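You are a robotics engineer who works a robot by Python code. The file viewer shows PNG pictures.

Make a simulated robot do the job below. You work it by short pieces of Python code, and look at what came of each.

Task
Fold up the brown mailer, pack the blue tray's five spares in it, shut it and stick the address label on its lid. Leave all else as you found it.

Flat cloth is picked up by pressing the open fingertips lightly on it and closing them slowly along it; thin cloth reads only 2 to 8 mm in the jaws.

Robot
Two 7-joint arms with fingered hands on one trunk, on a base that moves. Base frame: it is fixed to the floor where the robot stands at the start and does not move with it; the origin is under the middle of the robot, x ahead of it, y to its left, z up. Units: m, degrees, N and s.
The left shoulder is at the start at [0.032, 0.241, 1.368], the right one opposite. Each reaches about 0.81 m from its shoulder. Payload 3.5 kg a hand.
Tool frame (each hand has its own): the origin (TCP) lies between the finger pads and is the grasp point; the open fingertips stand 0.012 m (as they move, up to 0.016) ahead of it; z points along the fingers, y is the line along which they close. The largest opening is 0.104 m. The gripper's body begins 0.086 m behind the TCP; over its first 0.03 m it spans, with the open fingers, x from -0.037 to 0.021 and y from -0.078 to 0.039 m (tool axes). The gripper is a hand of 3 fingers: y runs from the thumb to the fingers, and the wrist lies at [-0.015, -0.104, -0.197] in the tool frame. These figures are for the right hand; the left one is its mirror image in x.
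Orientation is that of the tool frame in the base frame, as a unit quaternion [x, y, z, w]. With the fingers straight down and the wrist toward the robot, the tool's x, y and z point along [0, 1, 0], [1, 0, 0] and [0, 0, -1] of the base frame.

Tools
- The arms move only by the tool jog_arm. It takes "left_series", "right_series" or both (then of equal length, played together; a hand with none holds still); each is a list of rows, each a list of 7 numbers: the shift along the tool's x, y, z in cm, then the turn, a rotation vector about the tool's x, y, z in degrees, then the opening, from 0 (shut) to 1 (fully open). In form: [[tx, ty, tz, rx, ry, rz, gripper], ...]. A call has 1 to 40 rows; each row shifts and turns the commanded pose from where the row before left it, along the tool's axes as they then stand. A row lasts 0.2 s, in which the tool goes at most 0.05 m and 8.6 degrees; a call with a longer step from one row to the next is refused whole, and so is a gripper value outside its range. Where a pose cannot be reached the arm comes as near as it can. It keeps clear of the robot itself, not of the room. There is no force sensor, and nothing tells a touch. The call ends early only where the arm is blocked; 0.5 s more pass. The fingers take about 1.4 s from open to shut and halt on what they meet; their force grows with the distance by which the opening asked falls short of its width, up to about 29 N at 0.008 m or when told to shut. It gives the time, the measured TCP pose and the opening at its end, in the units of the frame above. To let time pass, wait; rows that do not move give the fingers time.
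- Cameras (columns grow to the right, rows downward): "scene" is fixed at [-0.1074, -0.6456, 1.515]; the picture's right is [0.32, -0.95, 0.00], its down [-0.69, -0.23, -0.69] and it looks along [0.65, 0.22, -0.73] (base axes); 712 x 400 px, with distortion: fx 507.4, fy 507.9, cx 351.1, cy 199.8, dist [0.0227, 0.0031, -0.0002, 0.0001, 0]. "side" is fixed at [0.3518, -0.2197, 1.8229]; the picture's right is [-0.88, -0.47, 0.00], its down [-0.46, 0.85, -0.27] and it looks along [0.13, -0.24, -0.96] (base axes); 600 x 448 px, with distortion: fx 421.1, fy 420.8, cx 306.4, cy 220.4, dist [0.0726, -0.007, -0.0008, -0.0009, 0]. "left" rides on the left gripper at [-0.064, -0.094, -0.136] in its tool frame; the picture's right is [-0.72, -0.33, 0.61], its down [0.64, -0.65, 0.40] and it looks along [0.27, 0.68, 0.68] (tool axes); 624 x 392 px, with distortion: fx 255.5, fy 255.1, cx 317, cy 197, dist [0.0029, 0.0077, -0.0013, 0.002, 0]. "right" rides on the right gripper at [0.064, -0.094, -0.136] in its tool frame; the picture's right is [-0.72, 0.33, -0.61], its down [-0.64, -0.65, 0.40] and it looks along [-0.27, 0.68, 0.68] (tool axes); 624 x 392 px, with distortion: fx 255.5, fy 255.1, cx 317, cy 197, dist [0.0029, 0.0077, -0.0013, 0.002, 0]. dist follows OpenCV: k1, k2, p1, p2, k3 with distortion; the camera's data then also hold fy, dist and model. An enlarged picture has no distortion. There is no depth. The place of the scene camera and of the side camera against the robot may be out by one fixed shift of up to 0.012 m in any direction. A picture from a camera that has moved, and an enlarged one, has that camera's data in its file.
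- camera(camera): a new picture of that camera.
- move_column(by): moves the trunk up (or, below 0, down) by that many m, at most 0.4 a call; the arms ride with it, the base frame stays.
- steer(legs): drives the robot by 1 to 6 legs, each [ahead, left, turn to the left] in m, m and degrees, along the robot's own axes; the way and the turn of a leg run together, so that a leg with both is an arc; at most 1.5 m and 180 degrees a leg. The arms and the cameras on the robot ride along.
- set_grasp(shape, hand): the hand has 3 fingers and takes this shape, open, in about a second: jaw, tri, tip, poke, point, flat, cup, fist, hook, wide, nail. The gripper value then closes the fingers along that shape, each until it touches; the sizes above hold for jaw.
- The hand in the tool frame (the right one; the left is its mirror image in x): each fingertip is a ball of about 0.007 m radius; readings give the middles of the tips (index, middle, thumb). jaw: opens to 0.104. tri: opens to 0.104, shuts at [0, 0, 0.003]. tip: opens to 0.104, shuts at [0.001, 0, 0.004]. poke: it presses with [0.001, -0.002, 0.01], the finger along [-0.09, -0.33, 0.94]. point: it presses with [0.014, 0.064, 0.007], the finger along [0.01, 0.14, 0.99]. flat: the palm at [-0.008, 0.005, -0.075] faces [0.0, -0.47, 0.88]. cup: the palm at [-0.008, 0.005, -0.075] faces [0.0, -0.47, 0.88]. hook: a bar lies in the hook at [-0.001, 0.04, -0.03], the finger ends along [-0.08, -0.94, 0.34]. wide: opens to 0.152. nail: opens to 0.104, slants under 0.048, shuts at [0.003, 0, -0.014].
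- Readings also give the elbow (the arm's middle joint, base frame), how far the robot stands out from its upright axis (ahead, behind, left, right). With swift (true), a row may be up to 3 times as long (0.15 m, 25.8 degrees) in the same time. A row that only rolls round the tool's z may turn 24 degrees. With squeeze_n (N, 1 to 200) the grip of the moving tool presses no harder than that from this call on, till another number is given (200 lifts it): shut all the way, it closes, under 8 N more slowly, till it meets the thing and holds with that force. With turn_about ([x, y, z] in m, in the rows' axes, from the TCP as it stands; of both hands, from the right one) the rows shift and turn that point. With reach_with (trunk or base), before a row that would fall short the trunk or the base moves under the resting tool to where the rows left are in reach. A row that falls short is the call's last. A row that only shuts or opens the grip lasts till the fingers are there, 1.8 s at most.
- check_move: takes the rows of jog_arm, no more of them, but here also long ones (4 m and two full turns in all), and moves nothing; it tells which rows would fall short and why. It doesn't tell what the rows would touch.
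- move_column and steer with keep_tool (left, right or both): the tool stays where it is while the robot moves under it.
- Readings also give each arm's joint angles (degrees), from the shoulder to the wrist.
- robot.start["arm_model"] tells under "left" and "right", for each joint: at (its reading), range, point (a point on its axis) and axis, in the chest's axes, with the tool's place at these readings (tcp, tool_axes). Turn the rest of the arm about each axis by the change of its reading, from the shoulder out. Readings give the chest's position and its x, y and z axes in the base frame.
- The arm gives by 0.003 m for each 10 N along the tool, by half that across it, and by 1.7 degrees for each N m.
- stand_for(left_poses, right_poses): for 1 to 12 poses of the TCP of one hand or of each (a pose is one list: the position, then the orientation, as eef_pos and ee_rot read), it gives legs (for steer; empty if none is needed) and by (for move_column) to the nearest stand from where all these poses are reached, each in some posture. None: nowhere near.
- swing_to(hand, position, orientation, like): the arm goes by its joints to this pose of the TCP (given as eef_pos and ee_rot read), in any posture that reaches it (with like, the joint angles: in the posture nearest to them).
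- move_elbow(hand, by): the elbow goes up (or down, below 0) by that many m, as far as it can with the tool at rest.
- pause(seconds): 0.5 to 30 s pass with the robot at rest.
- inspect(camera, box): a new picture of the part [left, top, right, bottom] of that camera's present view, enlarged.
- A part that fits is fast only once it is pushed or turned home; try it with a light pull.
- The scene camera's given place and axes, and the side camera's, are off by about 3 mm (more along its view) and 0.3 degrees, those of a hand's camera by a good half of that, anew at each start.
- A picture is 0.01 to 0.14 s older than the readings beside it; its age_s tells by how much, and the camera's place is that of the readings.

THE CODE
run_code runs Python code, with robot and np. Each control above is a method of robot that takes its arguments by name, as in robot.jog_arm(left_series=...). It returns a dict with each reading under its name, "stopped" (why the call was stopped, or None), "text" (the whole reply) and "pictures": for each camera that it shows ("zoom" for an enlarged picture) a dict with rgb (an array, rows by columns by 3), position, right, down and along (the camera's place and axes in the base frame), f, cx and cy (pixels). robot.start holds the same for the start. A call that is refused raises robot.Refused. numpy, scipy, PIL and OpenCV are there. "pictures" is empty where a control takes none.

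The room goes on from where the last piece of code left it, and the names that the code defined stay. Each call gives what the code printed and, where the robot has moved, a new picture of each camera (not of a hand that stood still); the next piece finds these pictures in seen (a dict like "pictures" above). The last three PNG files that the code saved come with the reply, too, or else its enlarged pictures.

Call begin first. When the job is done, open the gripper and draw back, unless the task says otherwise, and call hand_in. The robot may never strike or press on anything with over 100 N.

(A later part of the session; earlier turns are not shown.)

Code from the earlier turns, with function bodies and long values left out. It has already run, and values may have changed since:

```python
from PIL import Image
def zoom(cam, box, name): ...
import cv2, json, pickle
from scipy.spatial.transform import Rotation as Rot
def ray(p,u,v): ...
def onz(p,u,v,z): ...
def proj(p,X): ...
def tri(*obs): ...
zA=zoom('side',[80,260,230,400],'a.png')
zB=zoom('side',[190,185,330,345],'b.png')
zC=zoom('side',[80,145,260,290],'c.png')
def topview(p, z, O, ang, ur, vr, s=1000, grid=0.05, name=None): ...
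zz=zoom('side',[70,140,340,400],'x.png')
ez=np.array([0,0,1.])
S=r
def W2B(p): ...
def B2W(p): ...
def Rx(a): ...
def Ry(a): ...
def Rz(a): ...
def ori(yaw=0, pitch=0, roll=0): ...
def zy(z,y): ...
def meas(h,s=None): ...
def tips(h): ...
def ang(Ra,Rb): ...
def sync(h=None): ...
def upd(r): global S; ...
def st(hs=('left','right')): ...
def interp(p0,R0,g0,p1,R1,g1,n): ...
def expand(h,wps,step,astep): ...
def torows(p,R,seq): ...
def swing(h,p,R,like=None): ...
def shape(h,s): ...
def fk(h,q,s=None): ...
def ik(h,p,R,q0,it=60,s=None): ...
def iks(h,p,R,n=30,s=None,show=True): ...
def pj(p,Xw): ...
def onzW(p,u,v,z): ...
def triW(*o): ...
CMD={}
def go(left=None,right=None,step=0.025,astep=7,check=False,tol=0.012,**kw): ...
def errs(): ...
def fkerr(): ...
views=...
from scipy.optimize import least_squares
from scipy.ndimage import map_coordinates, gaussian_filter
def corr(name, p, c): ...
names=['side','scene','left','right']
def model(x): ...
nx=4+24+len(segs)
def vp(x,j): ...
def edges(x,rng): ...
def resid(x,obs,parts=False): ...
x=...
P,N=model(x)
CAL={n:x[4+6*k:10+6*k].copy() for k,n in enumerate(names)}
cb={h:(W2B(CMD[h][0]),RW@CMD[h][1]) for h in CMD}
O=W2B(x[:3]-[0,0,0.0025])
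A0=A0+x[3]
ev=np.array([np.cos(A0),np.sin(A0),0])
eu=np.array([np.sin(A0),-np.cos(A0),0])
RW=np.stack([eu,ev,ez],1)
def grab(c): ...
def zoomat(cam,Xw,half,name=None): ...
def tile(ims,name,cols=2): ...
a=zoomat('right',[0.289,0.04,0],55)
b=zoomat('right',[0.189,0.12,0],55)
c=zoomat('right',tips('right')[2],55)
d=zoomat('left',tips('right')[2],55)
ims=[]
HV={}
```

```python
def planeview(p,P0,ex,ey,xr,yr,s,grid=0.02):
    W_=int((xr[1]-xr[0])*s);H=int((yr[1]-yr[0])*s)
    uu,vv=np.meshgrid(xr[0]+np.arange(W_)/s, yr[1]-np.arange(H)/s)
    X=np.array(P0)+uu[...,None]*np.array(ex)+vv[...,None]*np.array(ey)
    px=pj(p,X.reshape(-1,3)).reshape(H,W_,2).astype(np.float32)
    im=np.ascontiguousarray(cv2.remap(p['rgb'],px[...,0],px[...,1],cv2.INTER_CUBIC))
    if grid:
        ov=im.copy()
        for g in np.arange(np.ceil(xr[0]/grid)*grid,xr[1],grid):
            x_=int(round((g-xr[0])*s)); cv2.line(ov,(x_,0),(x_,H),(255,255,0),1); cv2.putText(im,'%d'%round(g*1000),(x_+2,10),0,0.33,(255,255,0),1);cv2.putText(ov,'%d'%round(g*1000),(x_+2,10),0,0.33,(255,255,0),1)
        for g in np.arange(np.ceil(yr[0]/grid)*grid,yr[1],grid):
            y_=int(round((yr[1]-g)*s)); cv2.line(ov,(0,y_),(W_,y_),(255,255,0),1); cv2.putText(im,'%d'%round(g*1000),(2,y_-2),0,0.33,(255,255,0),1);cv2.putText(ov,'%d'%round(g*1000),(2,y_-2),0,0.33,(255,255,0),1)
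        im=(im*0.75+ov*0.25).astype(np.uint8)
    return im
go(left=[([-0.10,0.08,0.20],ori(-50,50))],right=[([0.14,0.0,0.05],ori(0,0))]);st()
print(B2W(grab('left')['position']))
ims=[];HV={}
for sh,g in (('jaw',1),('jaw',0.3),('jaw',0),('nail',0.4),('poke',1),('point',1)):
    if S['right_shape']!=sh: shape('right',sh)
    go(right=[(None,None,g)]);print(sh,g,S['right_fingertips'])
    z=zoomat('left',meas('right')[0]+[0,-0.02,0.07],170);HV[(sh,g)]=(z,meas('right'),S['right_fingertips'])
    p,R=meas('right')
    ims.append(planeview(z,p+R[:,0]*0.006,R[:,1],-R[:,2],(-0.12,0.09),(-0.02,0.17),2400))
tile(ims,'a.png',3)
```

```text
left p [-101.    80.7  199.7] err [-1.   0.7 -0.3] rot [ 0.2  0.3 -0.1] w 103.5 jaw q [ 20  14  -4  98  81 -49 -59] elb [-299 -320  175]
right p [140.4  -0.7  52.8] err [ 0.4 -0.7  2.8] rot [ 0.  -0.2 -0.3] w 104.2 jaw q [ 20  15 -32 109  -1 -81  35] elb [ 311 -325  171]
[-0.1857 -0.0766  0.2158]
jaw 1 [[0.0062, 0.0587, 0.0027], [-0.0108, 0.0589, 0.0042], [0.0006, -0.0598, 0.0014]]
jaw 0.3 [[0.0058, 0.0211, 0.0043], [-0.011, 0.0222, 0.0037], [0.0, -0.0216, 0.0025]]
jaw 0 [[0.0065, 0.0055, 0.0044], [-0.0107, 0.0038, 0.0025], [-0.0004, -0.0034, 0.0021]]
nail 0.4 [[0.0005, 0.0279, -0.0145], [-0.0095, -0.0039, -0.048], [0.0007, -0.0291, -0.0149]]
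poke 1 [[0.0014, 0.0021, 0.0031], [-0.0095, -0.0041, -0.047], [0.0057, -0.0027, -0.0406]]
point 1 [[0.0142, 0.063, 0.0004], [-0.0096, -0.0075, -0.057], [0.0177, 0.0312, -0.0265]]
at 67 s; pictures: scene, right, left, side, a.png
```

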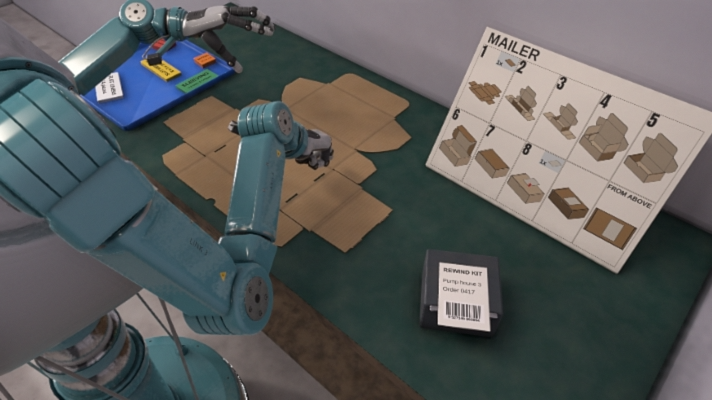

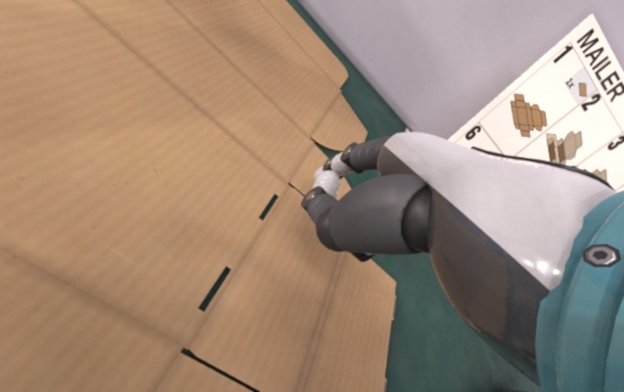

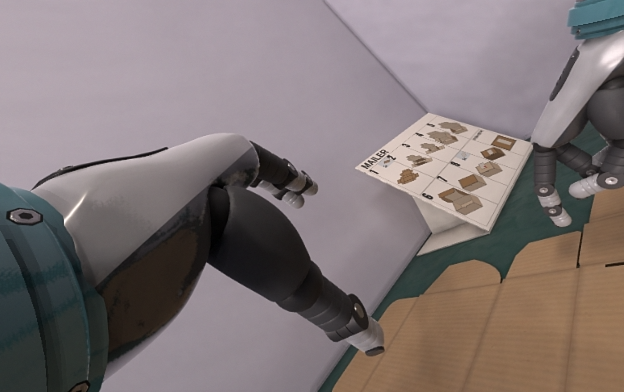

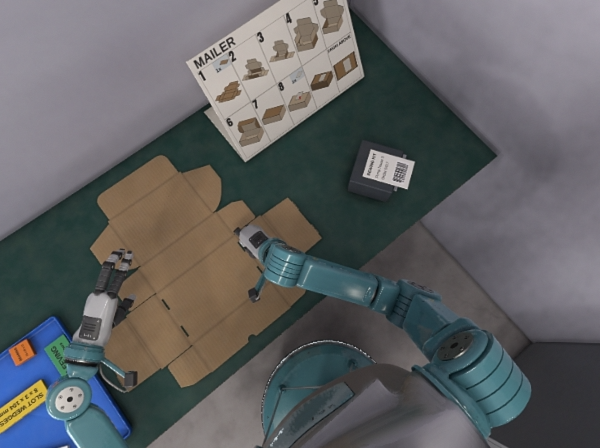

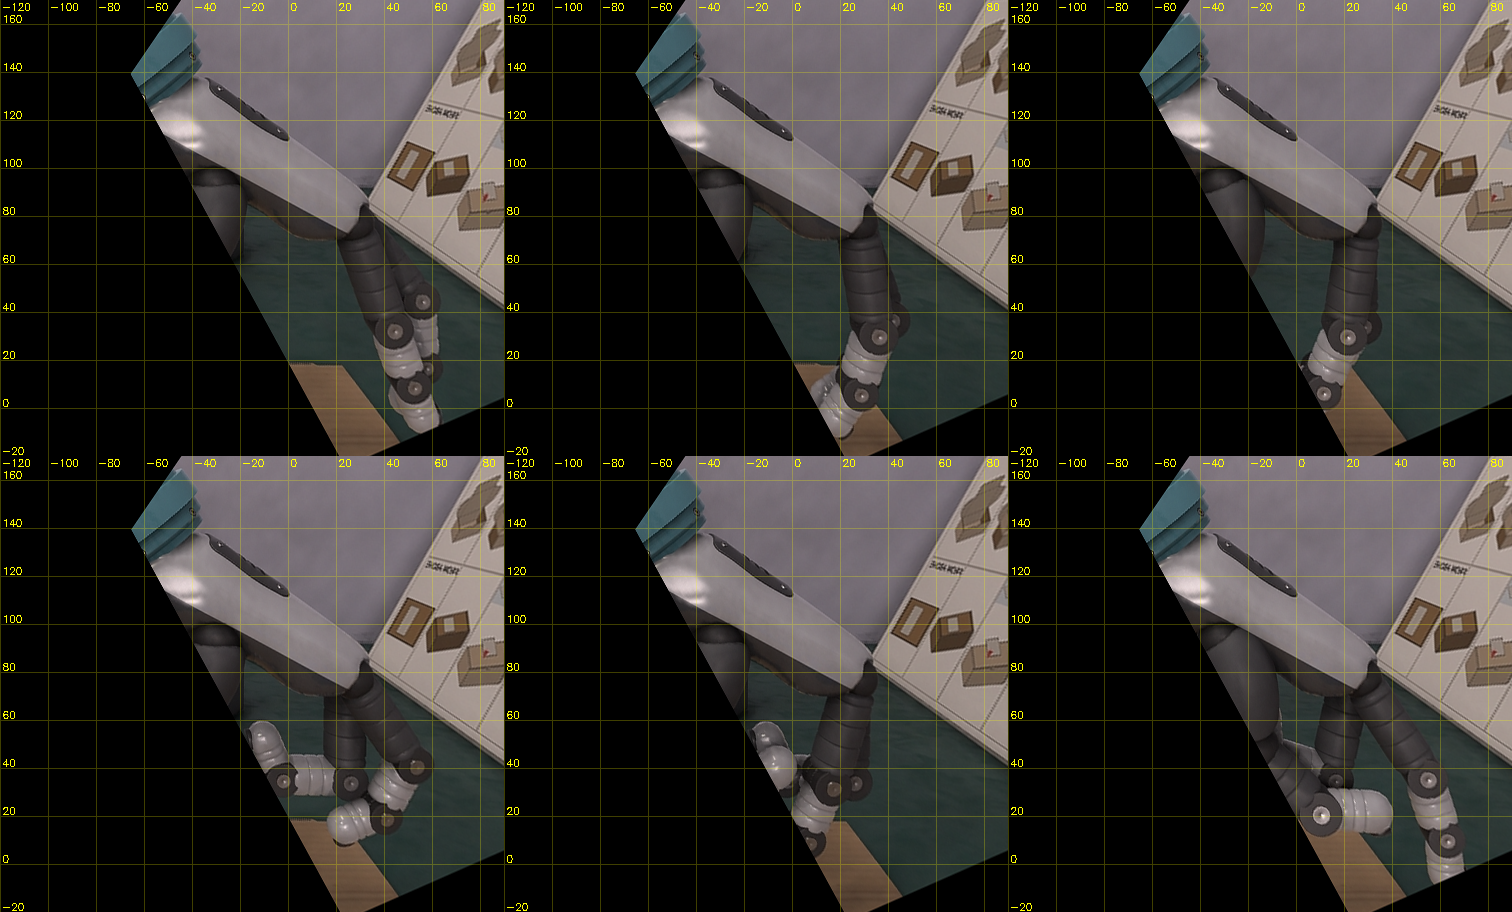

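```python
go(left=[([-0.05,0.07,0.20],ori(-75,50))]);st()
print(B2W(grab('left')['position']))
ims=[];HV={};zs=[]
for sh,g in (('point',1),('poke',1),('jaw',1),('jaw',0.15),('nail',1),('nail',0.4)):
    if S['right_shape']!=sh: shape('right',sh)
    go(right=[(None,None,g)]);print(sh,g,S['right_fingertips'])
    z=zoomat('left',meas('right')[0]+[0,-0.02,0.07],200);HV[(sh,g)]=(z,meas('right'),S['right_fingertips'])
    p,R=meas('right')
    ims.append(planeview(z,p+R[:,0]*0.006,R[:,1],-R[:,2],(-0.12,0.09),(-0.02,0.17),2400))
tile(ims,'a.png',3)
z=zoomat('left',meas('right')[0]+[0,0,0.02],52)
Image.fromarray(planeview(z,p+R[:,0]*0.002,R[:,1],-R[:,2],(-0.06,0.06),(-0.005,0.05),9000,0.005)).save('b.png')
```

```text
left p [-49.3  69.1 199.9] err [ 0.7 -0.9 -0.1] rot [ 0.4  0.1 -0.1] w 103.5 jaw q [ 35  12 -10  77  98 -69 -75] elb [-289 -250  208]
right p [140.2  -0.7  53. ] err [ 0.2 -0.7  3. ] rot [ 0.  -0.2 -0.3] w 96.0 point q [ 20  15 -32 109  -1 -81  35] elb [ 311 -325  171]
[-0.1927 -0.0361  0.2152]
point 1 [[0.0142, 0.063, 0.0004], [-0.0096, -0.0075, -0.057], [0.017, 0.0313, -0.0262]]
poke 1 [[0.0017, 0.0038, 0.0042], [-0.0086, -0.0042, -0.0449], [0.0068, -0.0029, -0.0411]]
jaw 1 [[0.0056, 0.0565, 0.0048], [-0.0113, 0.0597, 0.0035], [-0.0001, -0.0589, 0.0017]]
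jaw 0.15 [[0.0064, 0.0089, 0.0016], [-0.0105, 0.0112, 0.0036], [0.0011, -0.0105, 0.001]]
nail 1 [[0.0003, 0.0573, 0.0016], [-0.0087, -0.0031, -0.0469], [-0.0003, -0.0588, 0.0015]]
nail 0.4 [[0.0015, 0.0275, -0.0137], [-0.0094, -0.0037, -0.0471], [0.0009, -0.0295, -0.0146]]
at 77 s; pictures: scene, right, left, side, a.png, b.png
```

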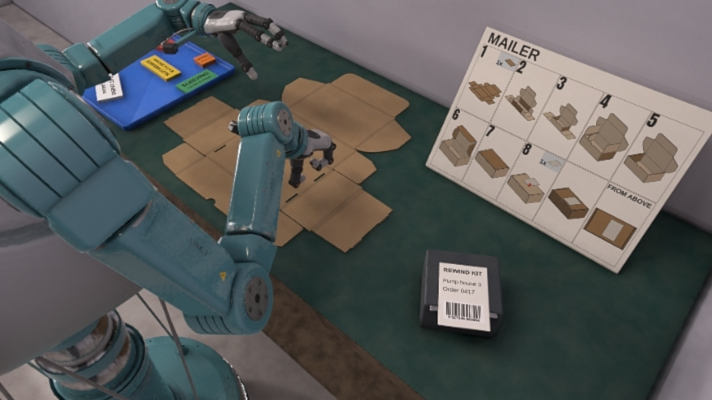

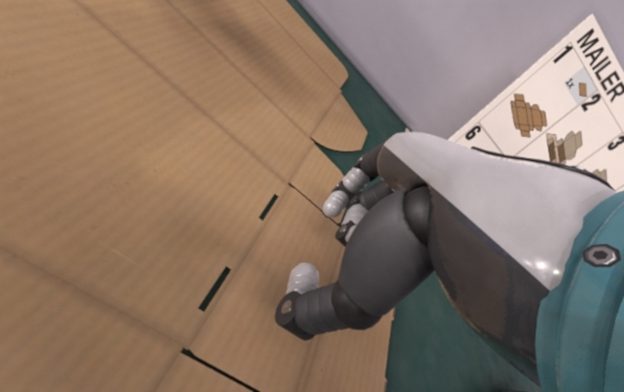

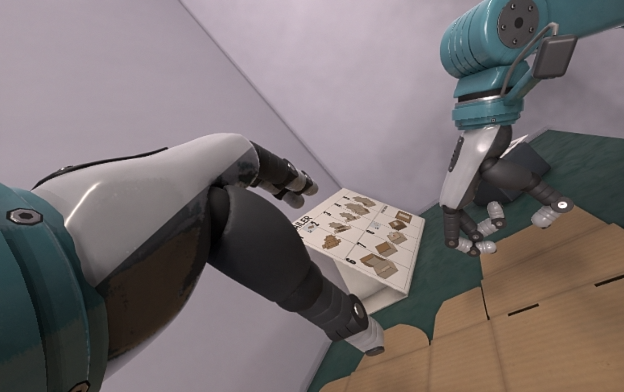

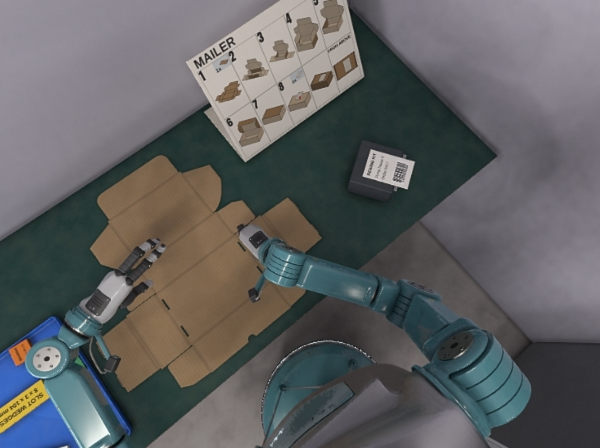

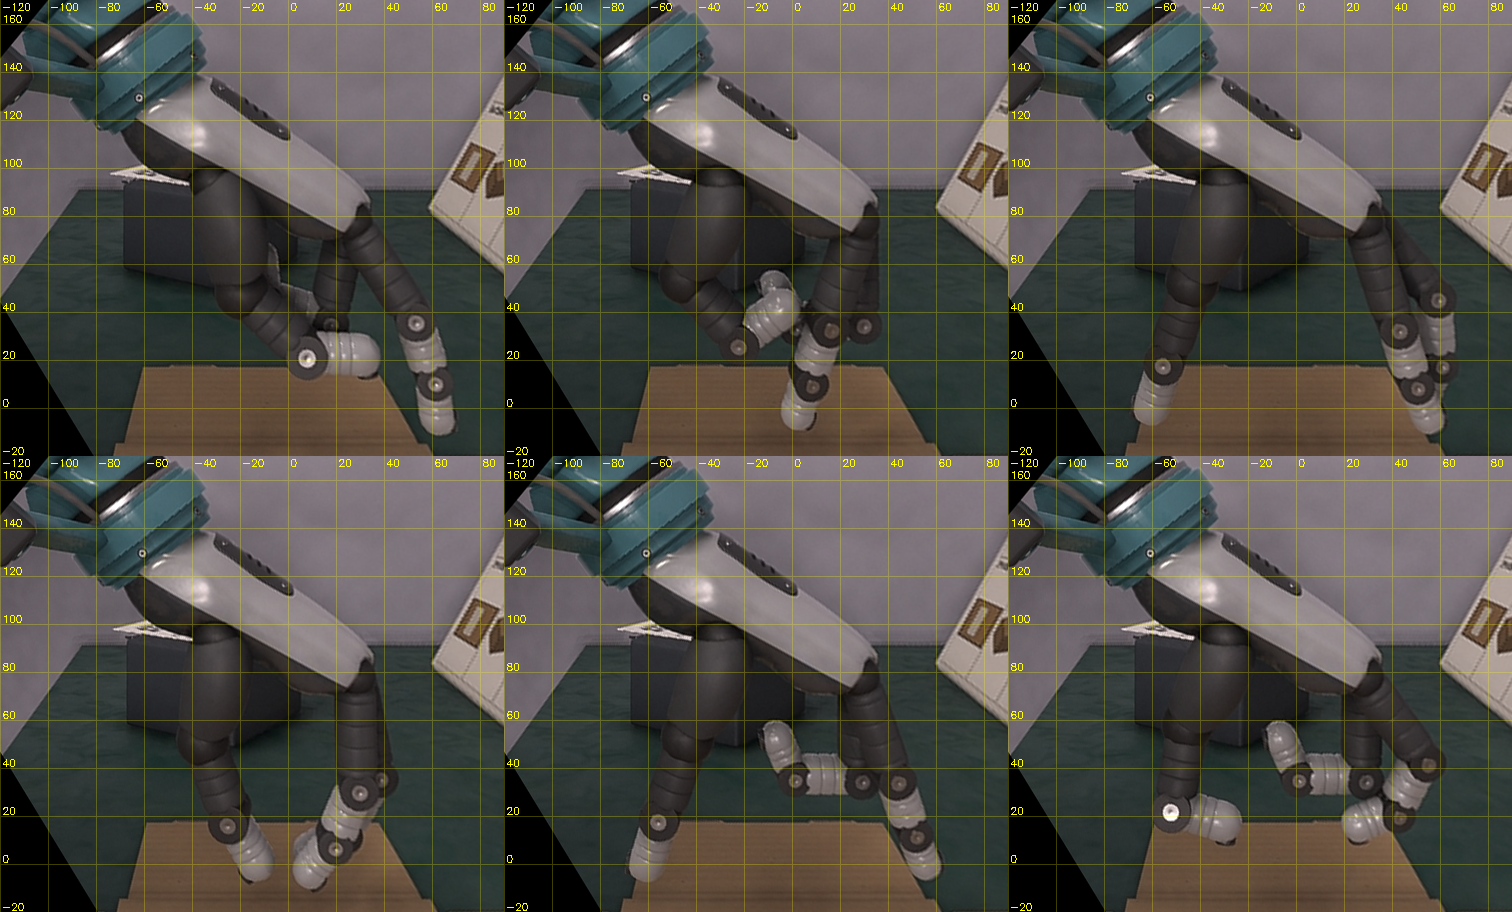

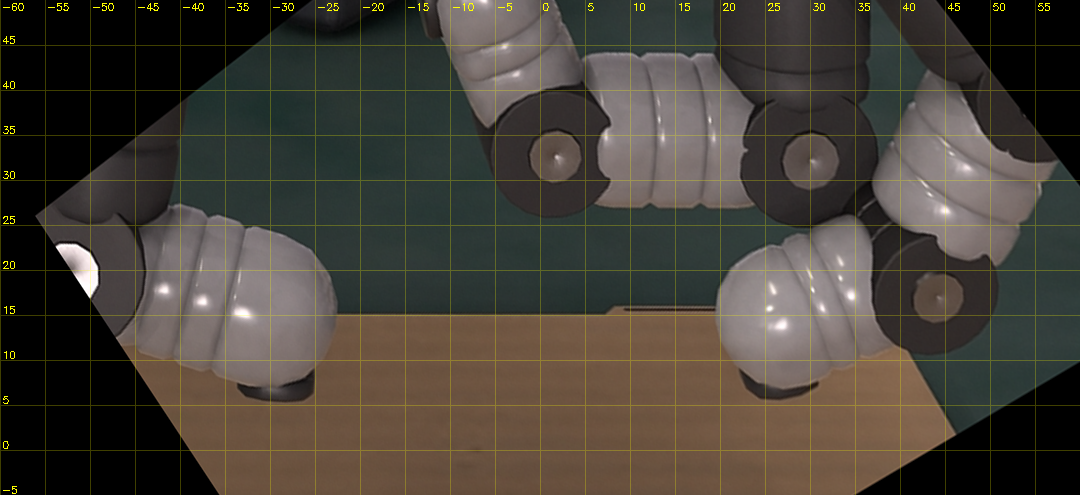

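```python
go(right=[([0.2,-0.1,0.12],ori(20,0))],left=[([-0.03,0.02,0.10],ori(-70,0),0.6)]);st()
go(left=[([-0.03,0.02,0.022],None)]);st(['left']);print(np.round(tips('left')*1000,1))
for z in np.arange(0.018,0.0079,-0.002):
    go(left=[([-0.03,0.02,z],None)]);p,R=meas('left')
    print('%.1f'%(z*1000),np.round((p-CMD['left'][0])*1000,1),np.round(np.degrees(Rot.from_matrix(R@CMD['left'][1].T).as_rotvec()),1),np.round(tips('left')[:,2]*1000,1),np.round(np.array(S['left_fingertips'])*1000,1).tolist())
```

```text
left p [-30.6  20.2 100.6] err [-0.6  0.2  0.6] rot [-0.1  0.2  0.4] w 61.4 jaw q [ 43  15 -38  90  52 -77 -30] elb [-292 -220  228]
right p [ 198.7 -101.2  121.5] err [-1.3 -1.2  1.5] rot [ 0.1 -0.4 -0. ] w 42.9 nail q [  8  36 -21 139  24 -85  23] elb [ 422 -385  206]
left p [-30.   19.4  23.1] err [ 0.  -0.6  1.1] rot [0.1 0.  0.1] w 61.4 jaw q [ 38  13 -40  79  51 -67 -38] elb [-282 -240  212]
[[  7.9  26.8  19.2]
 [  2.4  43.2  20.9]
 [-66.6   6.   20. ]]
18.0 [-2.1 -0.5 -0.7] [0.1 0.  0.2] [13.4 15.1 14.2] [[-6.1, 38.1, 3.9], [11.2, 38.6, 2.2], [0.0, -39.0, 3.1]]
16.0 [-0.8 -0.7 -0.6] [0.1 0.  0.2] [11.5 13.2 12.3] [[-6.1, 38.1, 3.9], [11.2, 38.6, 2.2], [0.0, -39.0, 3.1]]
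14.0 [ 0.3 -1.8  0.2] [-0.   0.   0.1] [10.3 12.  11.1] [[-6.1, 38.1, 3.9], [11.2, 38.6, 2.2], [0.0, -39.0, 3.1]]
12.0 [-0.4 -2.   1.1] [-0.   0.   0.1] [ 9.2 10.9 10. ] [[-6.1, 38.1, 3.9], [11.2, 38.6, 2.2], [0.0, -39.0, 3.1]]
10.0 [ 0.9 -1.8  3.4] [ 0.1 -0.2  0.1] [ 9.6 11.4  9.4] [[-6.1, 38.1, 3.9], [11.2, 38.6, 2.2], [0.4, -39.4, 3.8]]
8.0 [2.4 0.6 5.6] [ 0.1 -0.2  0.1] [ 9.9 10.   9.9] [[-5.5, 38.3, 3.8], [10.4, 37.8, 3.7], [-0.8, -39.7, 3.5]]
at 83 s; pictures: scene, right, left, side
```

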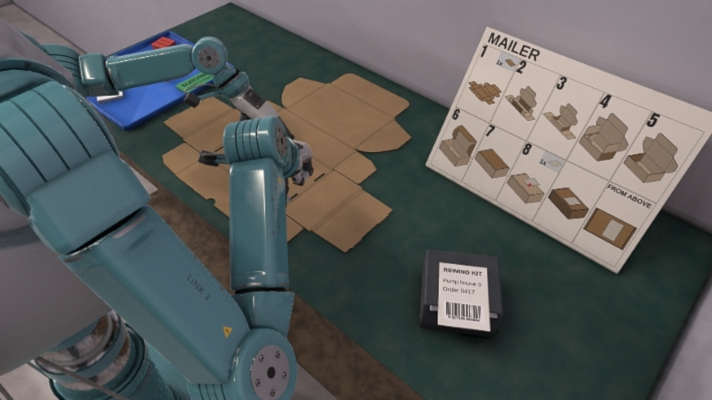

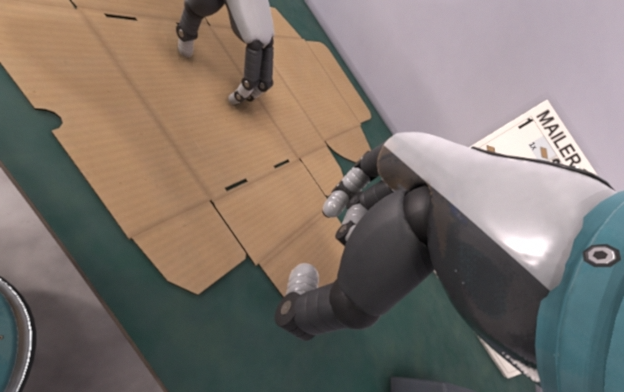

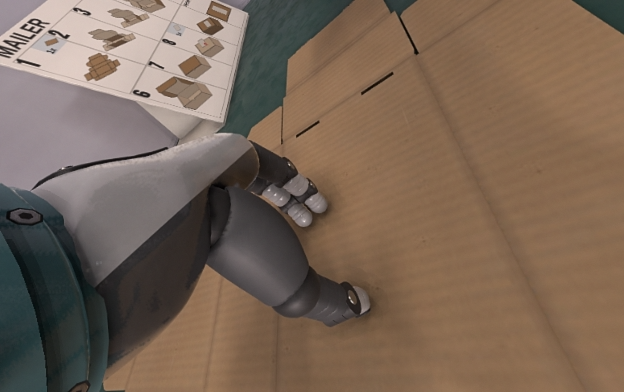

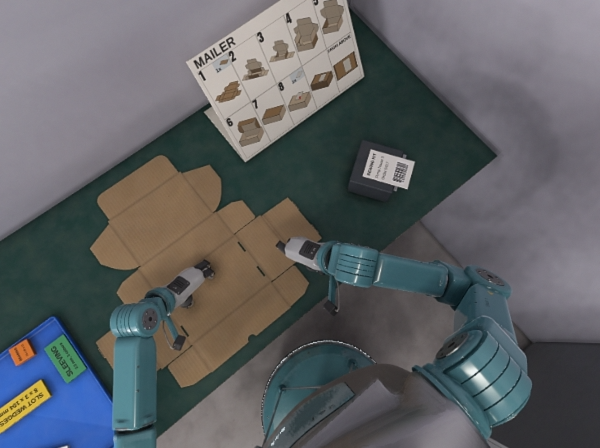

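```python
def at(pt,target,R): return np.array(target,float)-R@np.array(pt,float)
def rep(h):
    p,R=meas(h)
    print(h,'err',np.round((p-CMD[h][0])*1000,1),'rot',np.round(np.degrees(Rot.from_matrix(R@CMD[h][1].T).as_rotvec()),1),'tips',np.round(tips(h)*1000,1).tolist(),'w',S[h+'_width'])
go(left=[([-0.03,0.02,0.0095],None)])
TH=np.array([0.001,-0.0293,-0.0147])
R=ori(0,8)
go(right=[(at(TH,[0.07,-0.168,0.05],R),R),(at(TH,[0.07,-0.168,0.015],R),R)]);st()
for z in (0.012,0.010,0.0085,0.007):
    go(right=[(at(TH,[0.07,-0.168,z],R),R)]);rep('right')
z=zoomat('right',tips('right')[2],55,'a.png')
```

```text
left p [-28.5  19.2  11.9] err [ 1.5 -0.8  2.4] rot [ 0.1 -0.1  0.2] w 58.0 jaw q [ 38  12 -40  77  51 -65 -40] elb [-279 -242  213]
right p [  71.4 -137.3    4. ] err [ 0.4 -0.4 -0.5] rot [ 0.1 -0.2 -0.4] w 42.9 nail q [ -4  13 -48 118 -34 -72  51] elb [ 294 -454  158]
right err [ 0.3 -1.3  1.3] rot [ 0.1 -0.2 -0.4] tips [[69.8, -112.9, 20.2], [80.4, -148.6, 48.9], [70.1, -169.5, 13.1]] w 0.0429
right err [ 0.1  0.4 -0.2] rot [ 0.1 -0.2 -0.4] tips [[69.6, -111.2, 16.7], [80.2, -146.8, 45.4], [69.9, -167.7, 9.6]] w 0.0429
right err [-0.3 -0.   0.8] rot [ 0.1 -0.2 -0.4] tips [[69.3, -111.7, 16.2], [79.9, -147.3, 44.9], [69.6, -168.2, 9.1]] w 0.0429
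right err [ 0.  -0.4  0.9] rot [ 0.1 -0.2 -0.4] tips [[69.6, -112.1, 14.8], [80.1, -147.7, 43.5], [69.9, -168.6, 7.7]] w 0.0429
at 89 s; pictures: scene, right, left, side, a.png
```

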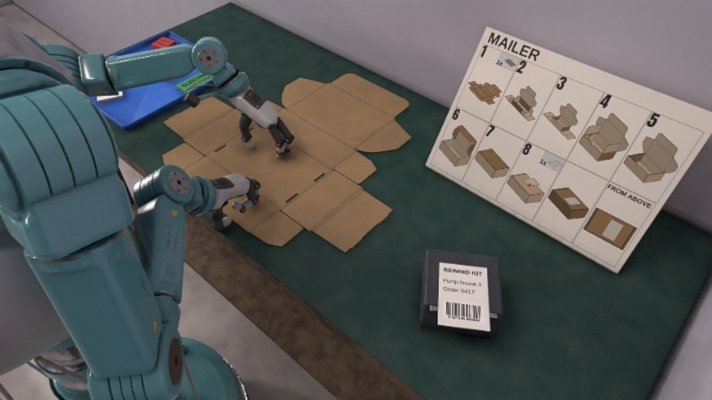

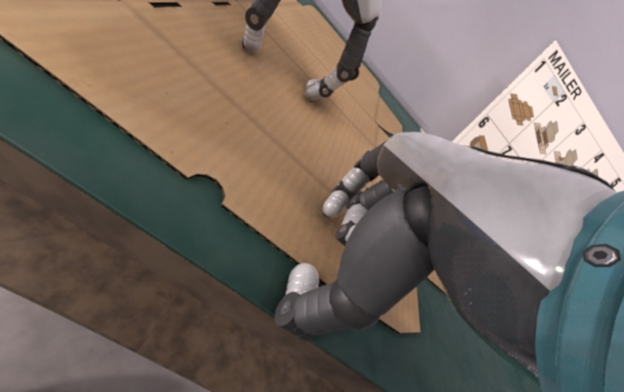

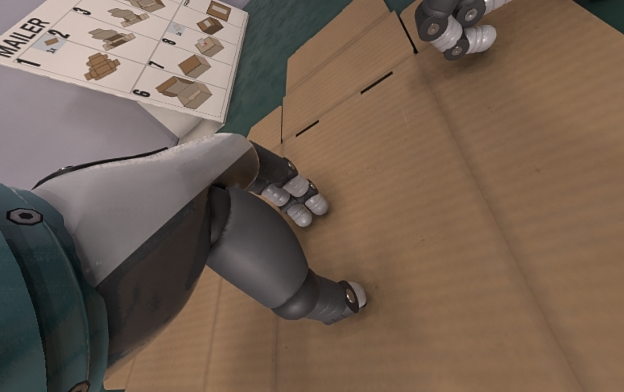

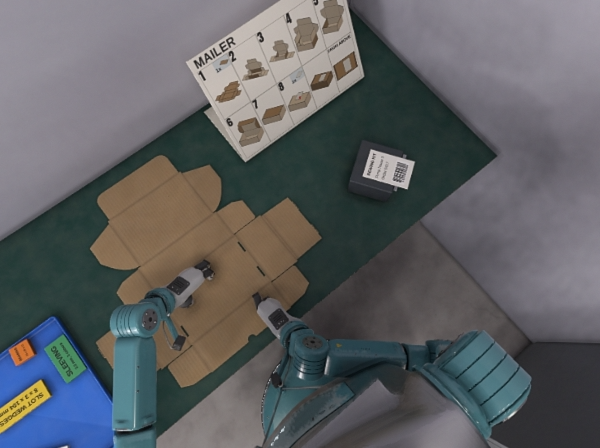

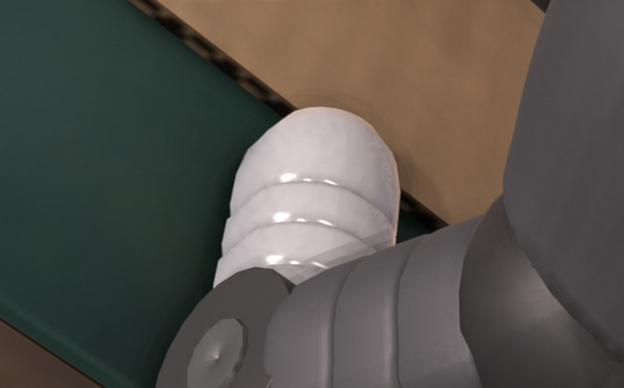

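```python
for z in (0.006,0.005):
    go(right=[(at(TH,[0.07,-0.168,z],R),R)]);rep('right')
ims=[]
for v in (-0.164,-0.161,-0.158,-0.155):
    go(right=[(at(TH,[0.07,v,0.006],R),R)]);rep('right');ims.append(zoomat('right',tips('right')[2],55))
tile(ims,'a.png');rep('left')
```

```text
right err [-0.5 -1.5  1.6] rot [ 0.1 -0.2 -0.4] tips [[69.1, -113.2, 14.5], [79.6, -148.8, 43.2], [69.3, -169.7, 7.4]] w 0.0429
right err [-0.8 -0.5  1. ] rot [ 0.1 -0.1 -0.4] tips [[68.8, -112.1, 12.9], [79.4, -147.8, 41.6], [69.0, -168.7, 5.8]] w 0.0429
right err [-2.4 -0.9  0.3] rot [ 0.1 -0.2 -0.4] tips [[67.2, -108.5, 13.2], [77.8, -144.2, 41.9], [67.5, -165.1, 6.1]] w 0.0429
right err [-2.6 -2.7  0.1] rot [-0.  -0.2 -0.4] tips [[67.0, -107.3, 13.0], [77.5, -142.9, 41.8], [67.5, -164.7, 5.8]] w 0.0429
right err [ 0.5 -2.2  1.1] rot [-0.  -0.2 -0.4] tips [[70.1, -103.8, 14.0], [80.7, -139.4, 42.8], [70.1, -161.9, 5.7]] w 0.0428
right err [-0.8 -2.  -0.8] rot [ 0.  -0.3 -0.4] tips [[68.7, -100.6, 12.1], [79.2, -136.2, 40.9], [68.6, -156.6, 5.7]] w 0.0428
left err [0.  0.9 3.7] rot [ 0.1 -0.1  0.2] tips [[6.5, 28.6, 9.7], [1.4, 44.6, 10.4], [-65.6, 7.5, 10.3]] w 0.0589
at 92 s; pictures: scene, right, side, a.png
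```

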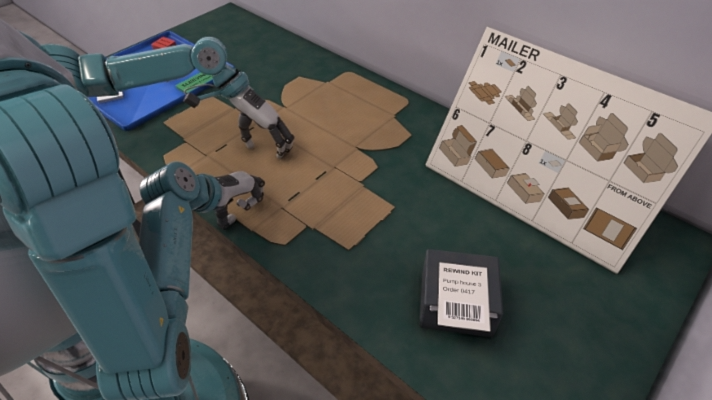

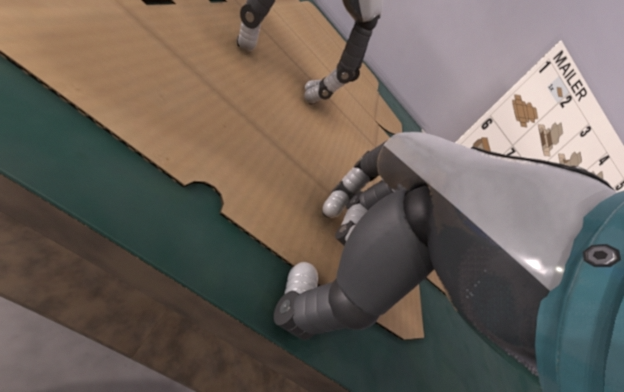

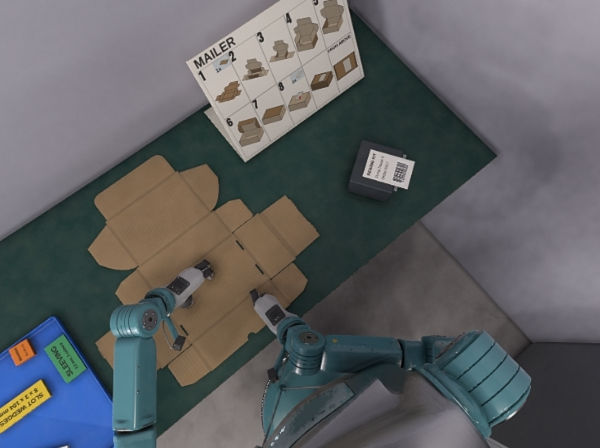

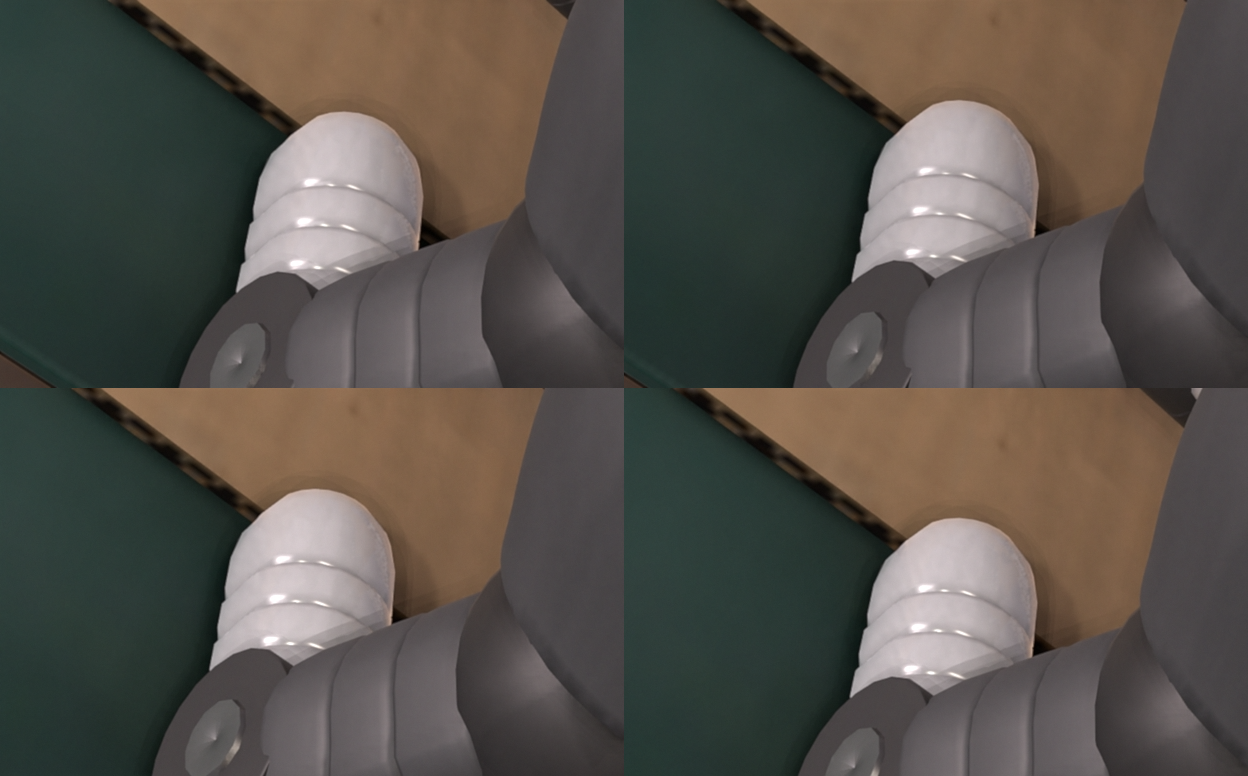

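```python
ims=[]
for v,z in ((-0.154,0.009),(-0.153,0.013),(-0.151,0.019),(-0.148,0.027)):
    go(right=[(at(TH,[0.07,v,z],R),R)]);rep('right');ims.append(zoomat('right',tips('right')[2],110))
tile(ims,'a.png');rep('left')
```

```text
right err [ 0.1 -2.4  1.1] rot [ 0.1 -0.2 -0.4] tips [[69.7, -100.0, 17.0], [80.3, -135.6, 45.7], [70.3, -156.6, 9.9]] w 0.0424
right err [0.1 0.3 0.3] rot [ 0.2 -0.1 -0.4] tips [[69.7, -96.3, 20.3], [80.4, -132.1, 48.9], [70.1, -151.5, 13.6]] w 0.0427
right err [-0.8 -0.4 -0.4] rot [ 0.1 -0.2 -0.4] tips [[68.8, -95.0, 25.5], [79.4, -130.7, 54.2], [68.5, -150.5, 18.2]] w 0.0434
right err [-0.5  0.4 -0.4] rot [ 0.1 -0.2 -0.4] tips [[69.1, -91.2, 33.5], [79.6, -126.9, 62.2], [68.7, -146.7, 26.2]] w 0.0437
left err [0.2 1.1 3.7] rot [ 0.2 -0.2  0.1] tips [[7.9, 27.8, 9.4], [1.6, 44.7, 10.5], [-65.5, 7.8, 10.2]] w 0.0589
at 95 s; pictures: scene, right, side, a.png
```

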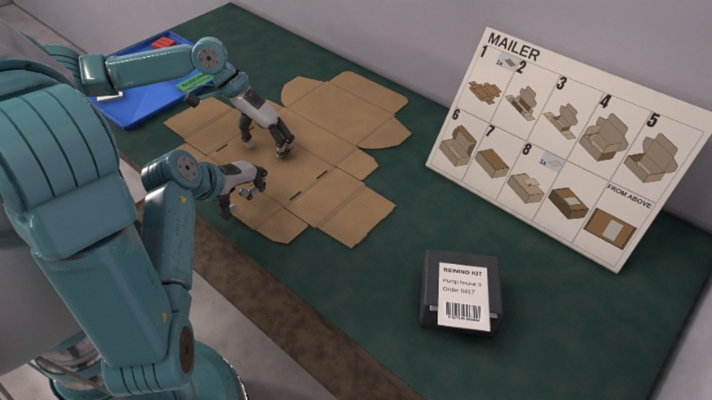

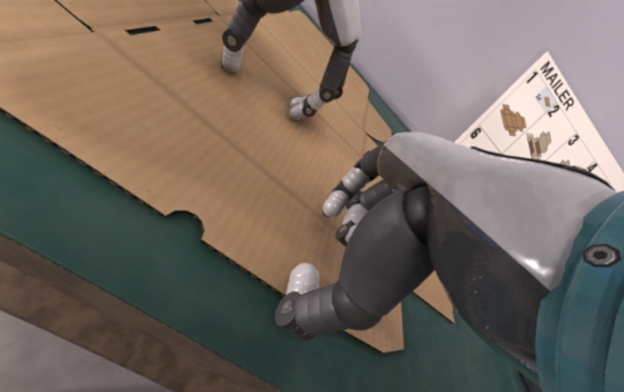

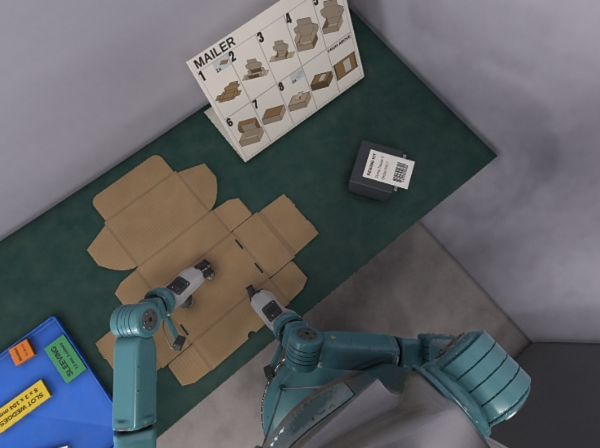

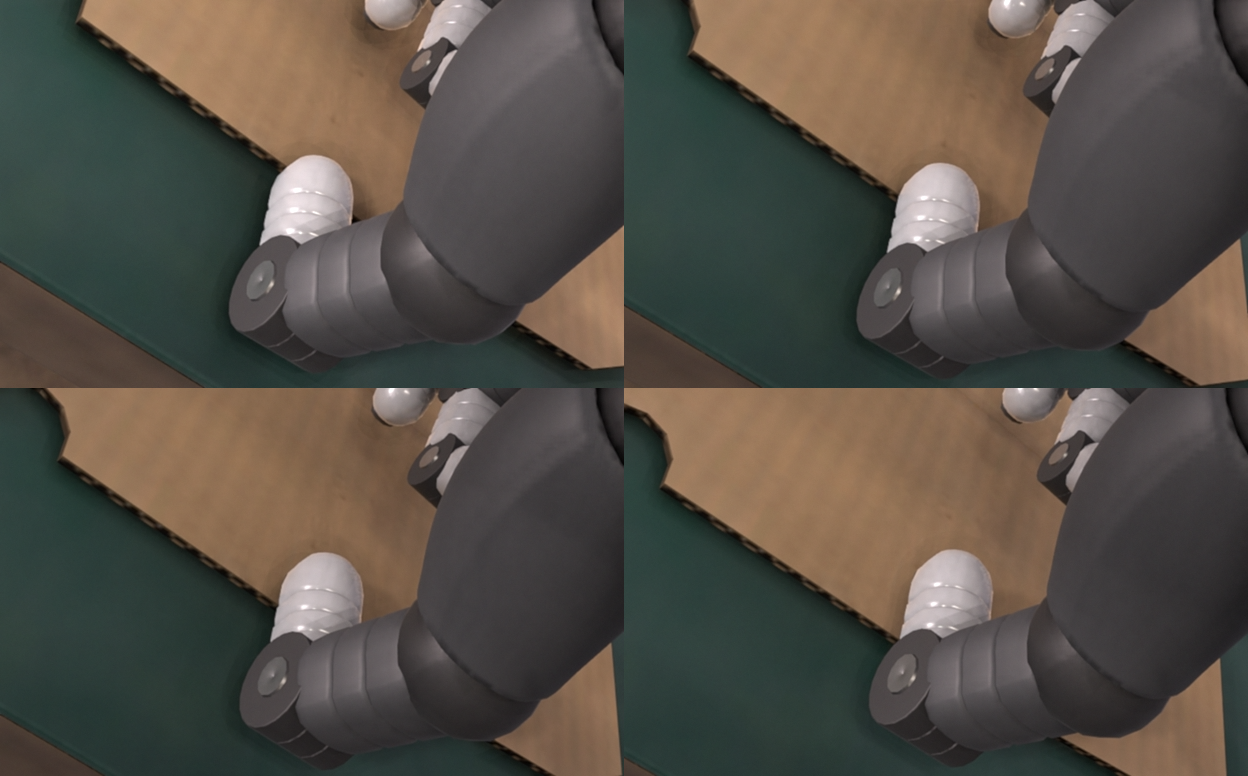

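```python
za=corr('side',zA,CAL['side']);zb=corr('side',zB,CAL['side']);zc=corr('side',zC,CAL['side'])
im1=planeview(zb,[0,0,0.0025],[1,0,0],[0,1,0],(0.08,0.30),(-0.165,0.165),3600,0.01)
im2=planeview(zc,[0,0,0.0025],[1,0,0],[0,1,0],(0.0,0.2),(0.06,0.39),3600,0.01)
tile([cv2.convertScaleAbs(im1,alpha=1.6,beta=-30),cv2.convertScaleAbs(im2,alpha=1.6,beta=-30)],'a.png')
# crease profiles
def prof(p,P0,ex,ey,xr,yr):
    im=planeview(p,P0,ex,ey,xr,yr,5000,0)[...,0].astype(float).mean(0);return xr[0]*1000+np.arange(len(im))/5,im
from scipy.signal import find_peaks
zf=corr('side',zz,CAL['side'])
for nm,ex,ey,xr,yr in (('u@v=0',[1,0,0],[0,1,0],(-0.25,0.25),(-0.02,0.02)),('u@front',[1,0,0],[0,1,0],(-0.16,0.16),(-0.14,-0.09)),('u@back',[1,0,0],[0,1,0],(-0.16,0.16),(0.09,0.14)),('u@lid',[1,0,0],[0,1,0],(-0.16,0.16),(0.2,0.27)),('v',[0,1,0],[1,0,0],(-0.13,0.36),(-0.08,0.08))):
    xs,f=prof(zf,[0,0,0.0025],ex,ey,xr,yr);f=gaussian_filter(f,3);k,_=find_peaks(-f,prominence=5);print(nm,xs[k])
```

```text
u@v=0 [-208.6 -202.  -120.8  -56.    27.6   73.6  119.6  200.6  207.4]
u@front [-117.8  -13.4   70.6  116.4]
u@back [-117.8  -26.4  116.6]
u@lid [-109.8  -73.6  108.8]
v [-76.6  76.2 157.  306. ]
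at 95 s; pictures: a.png
```

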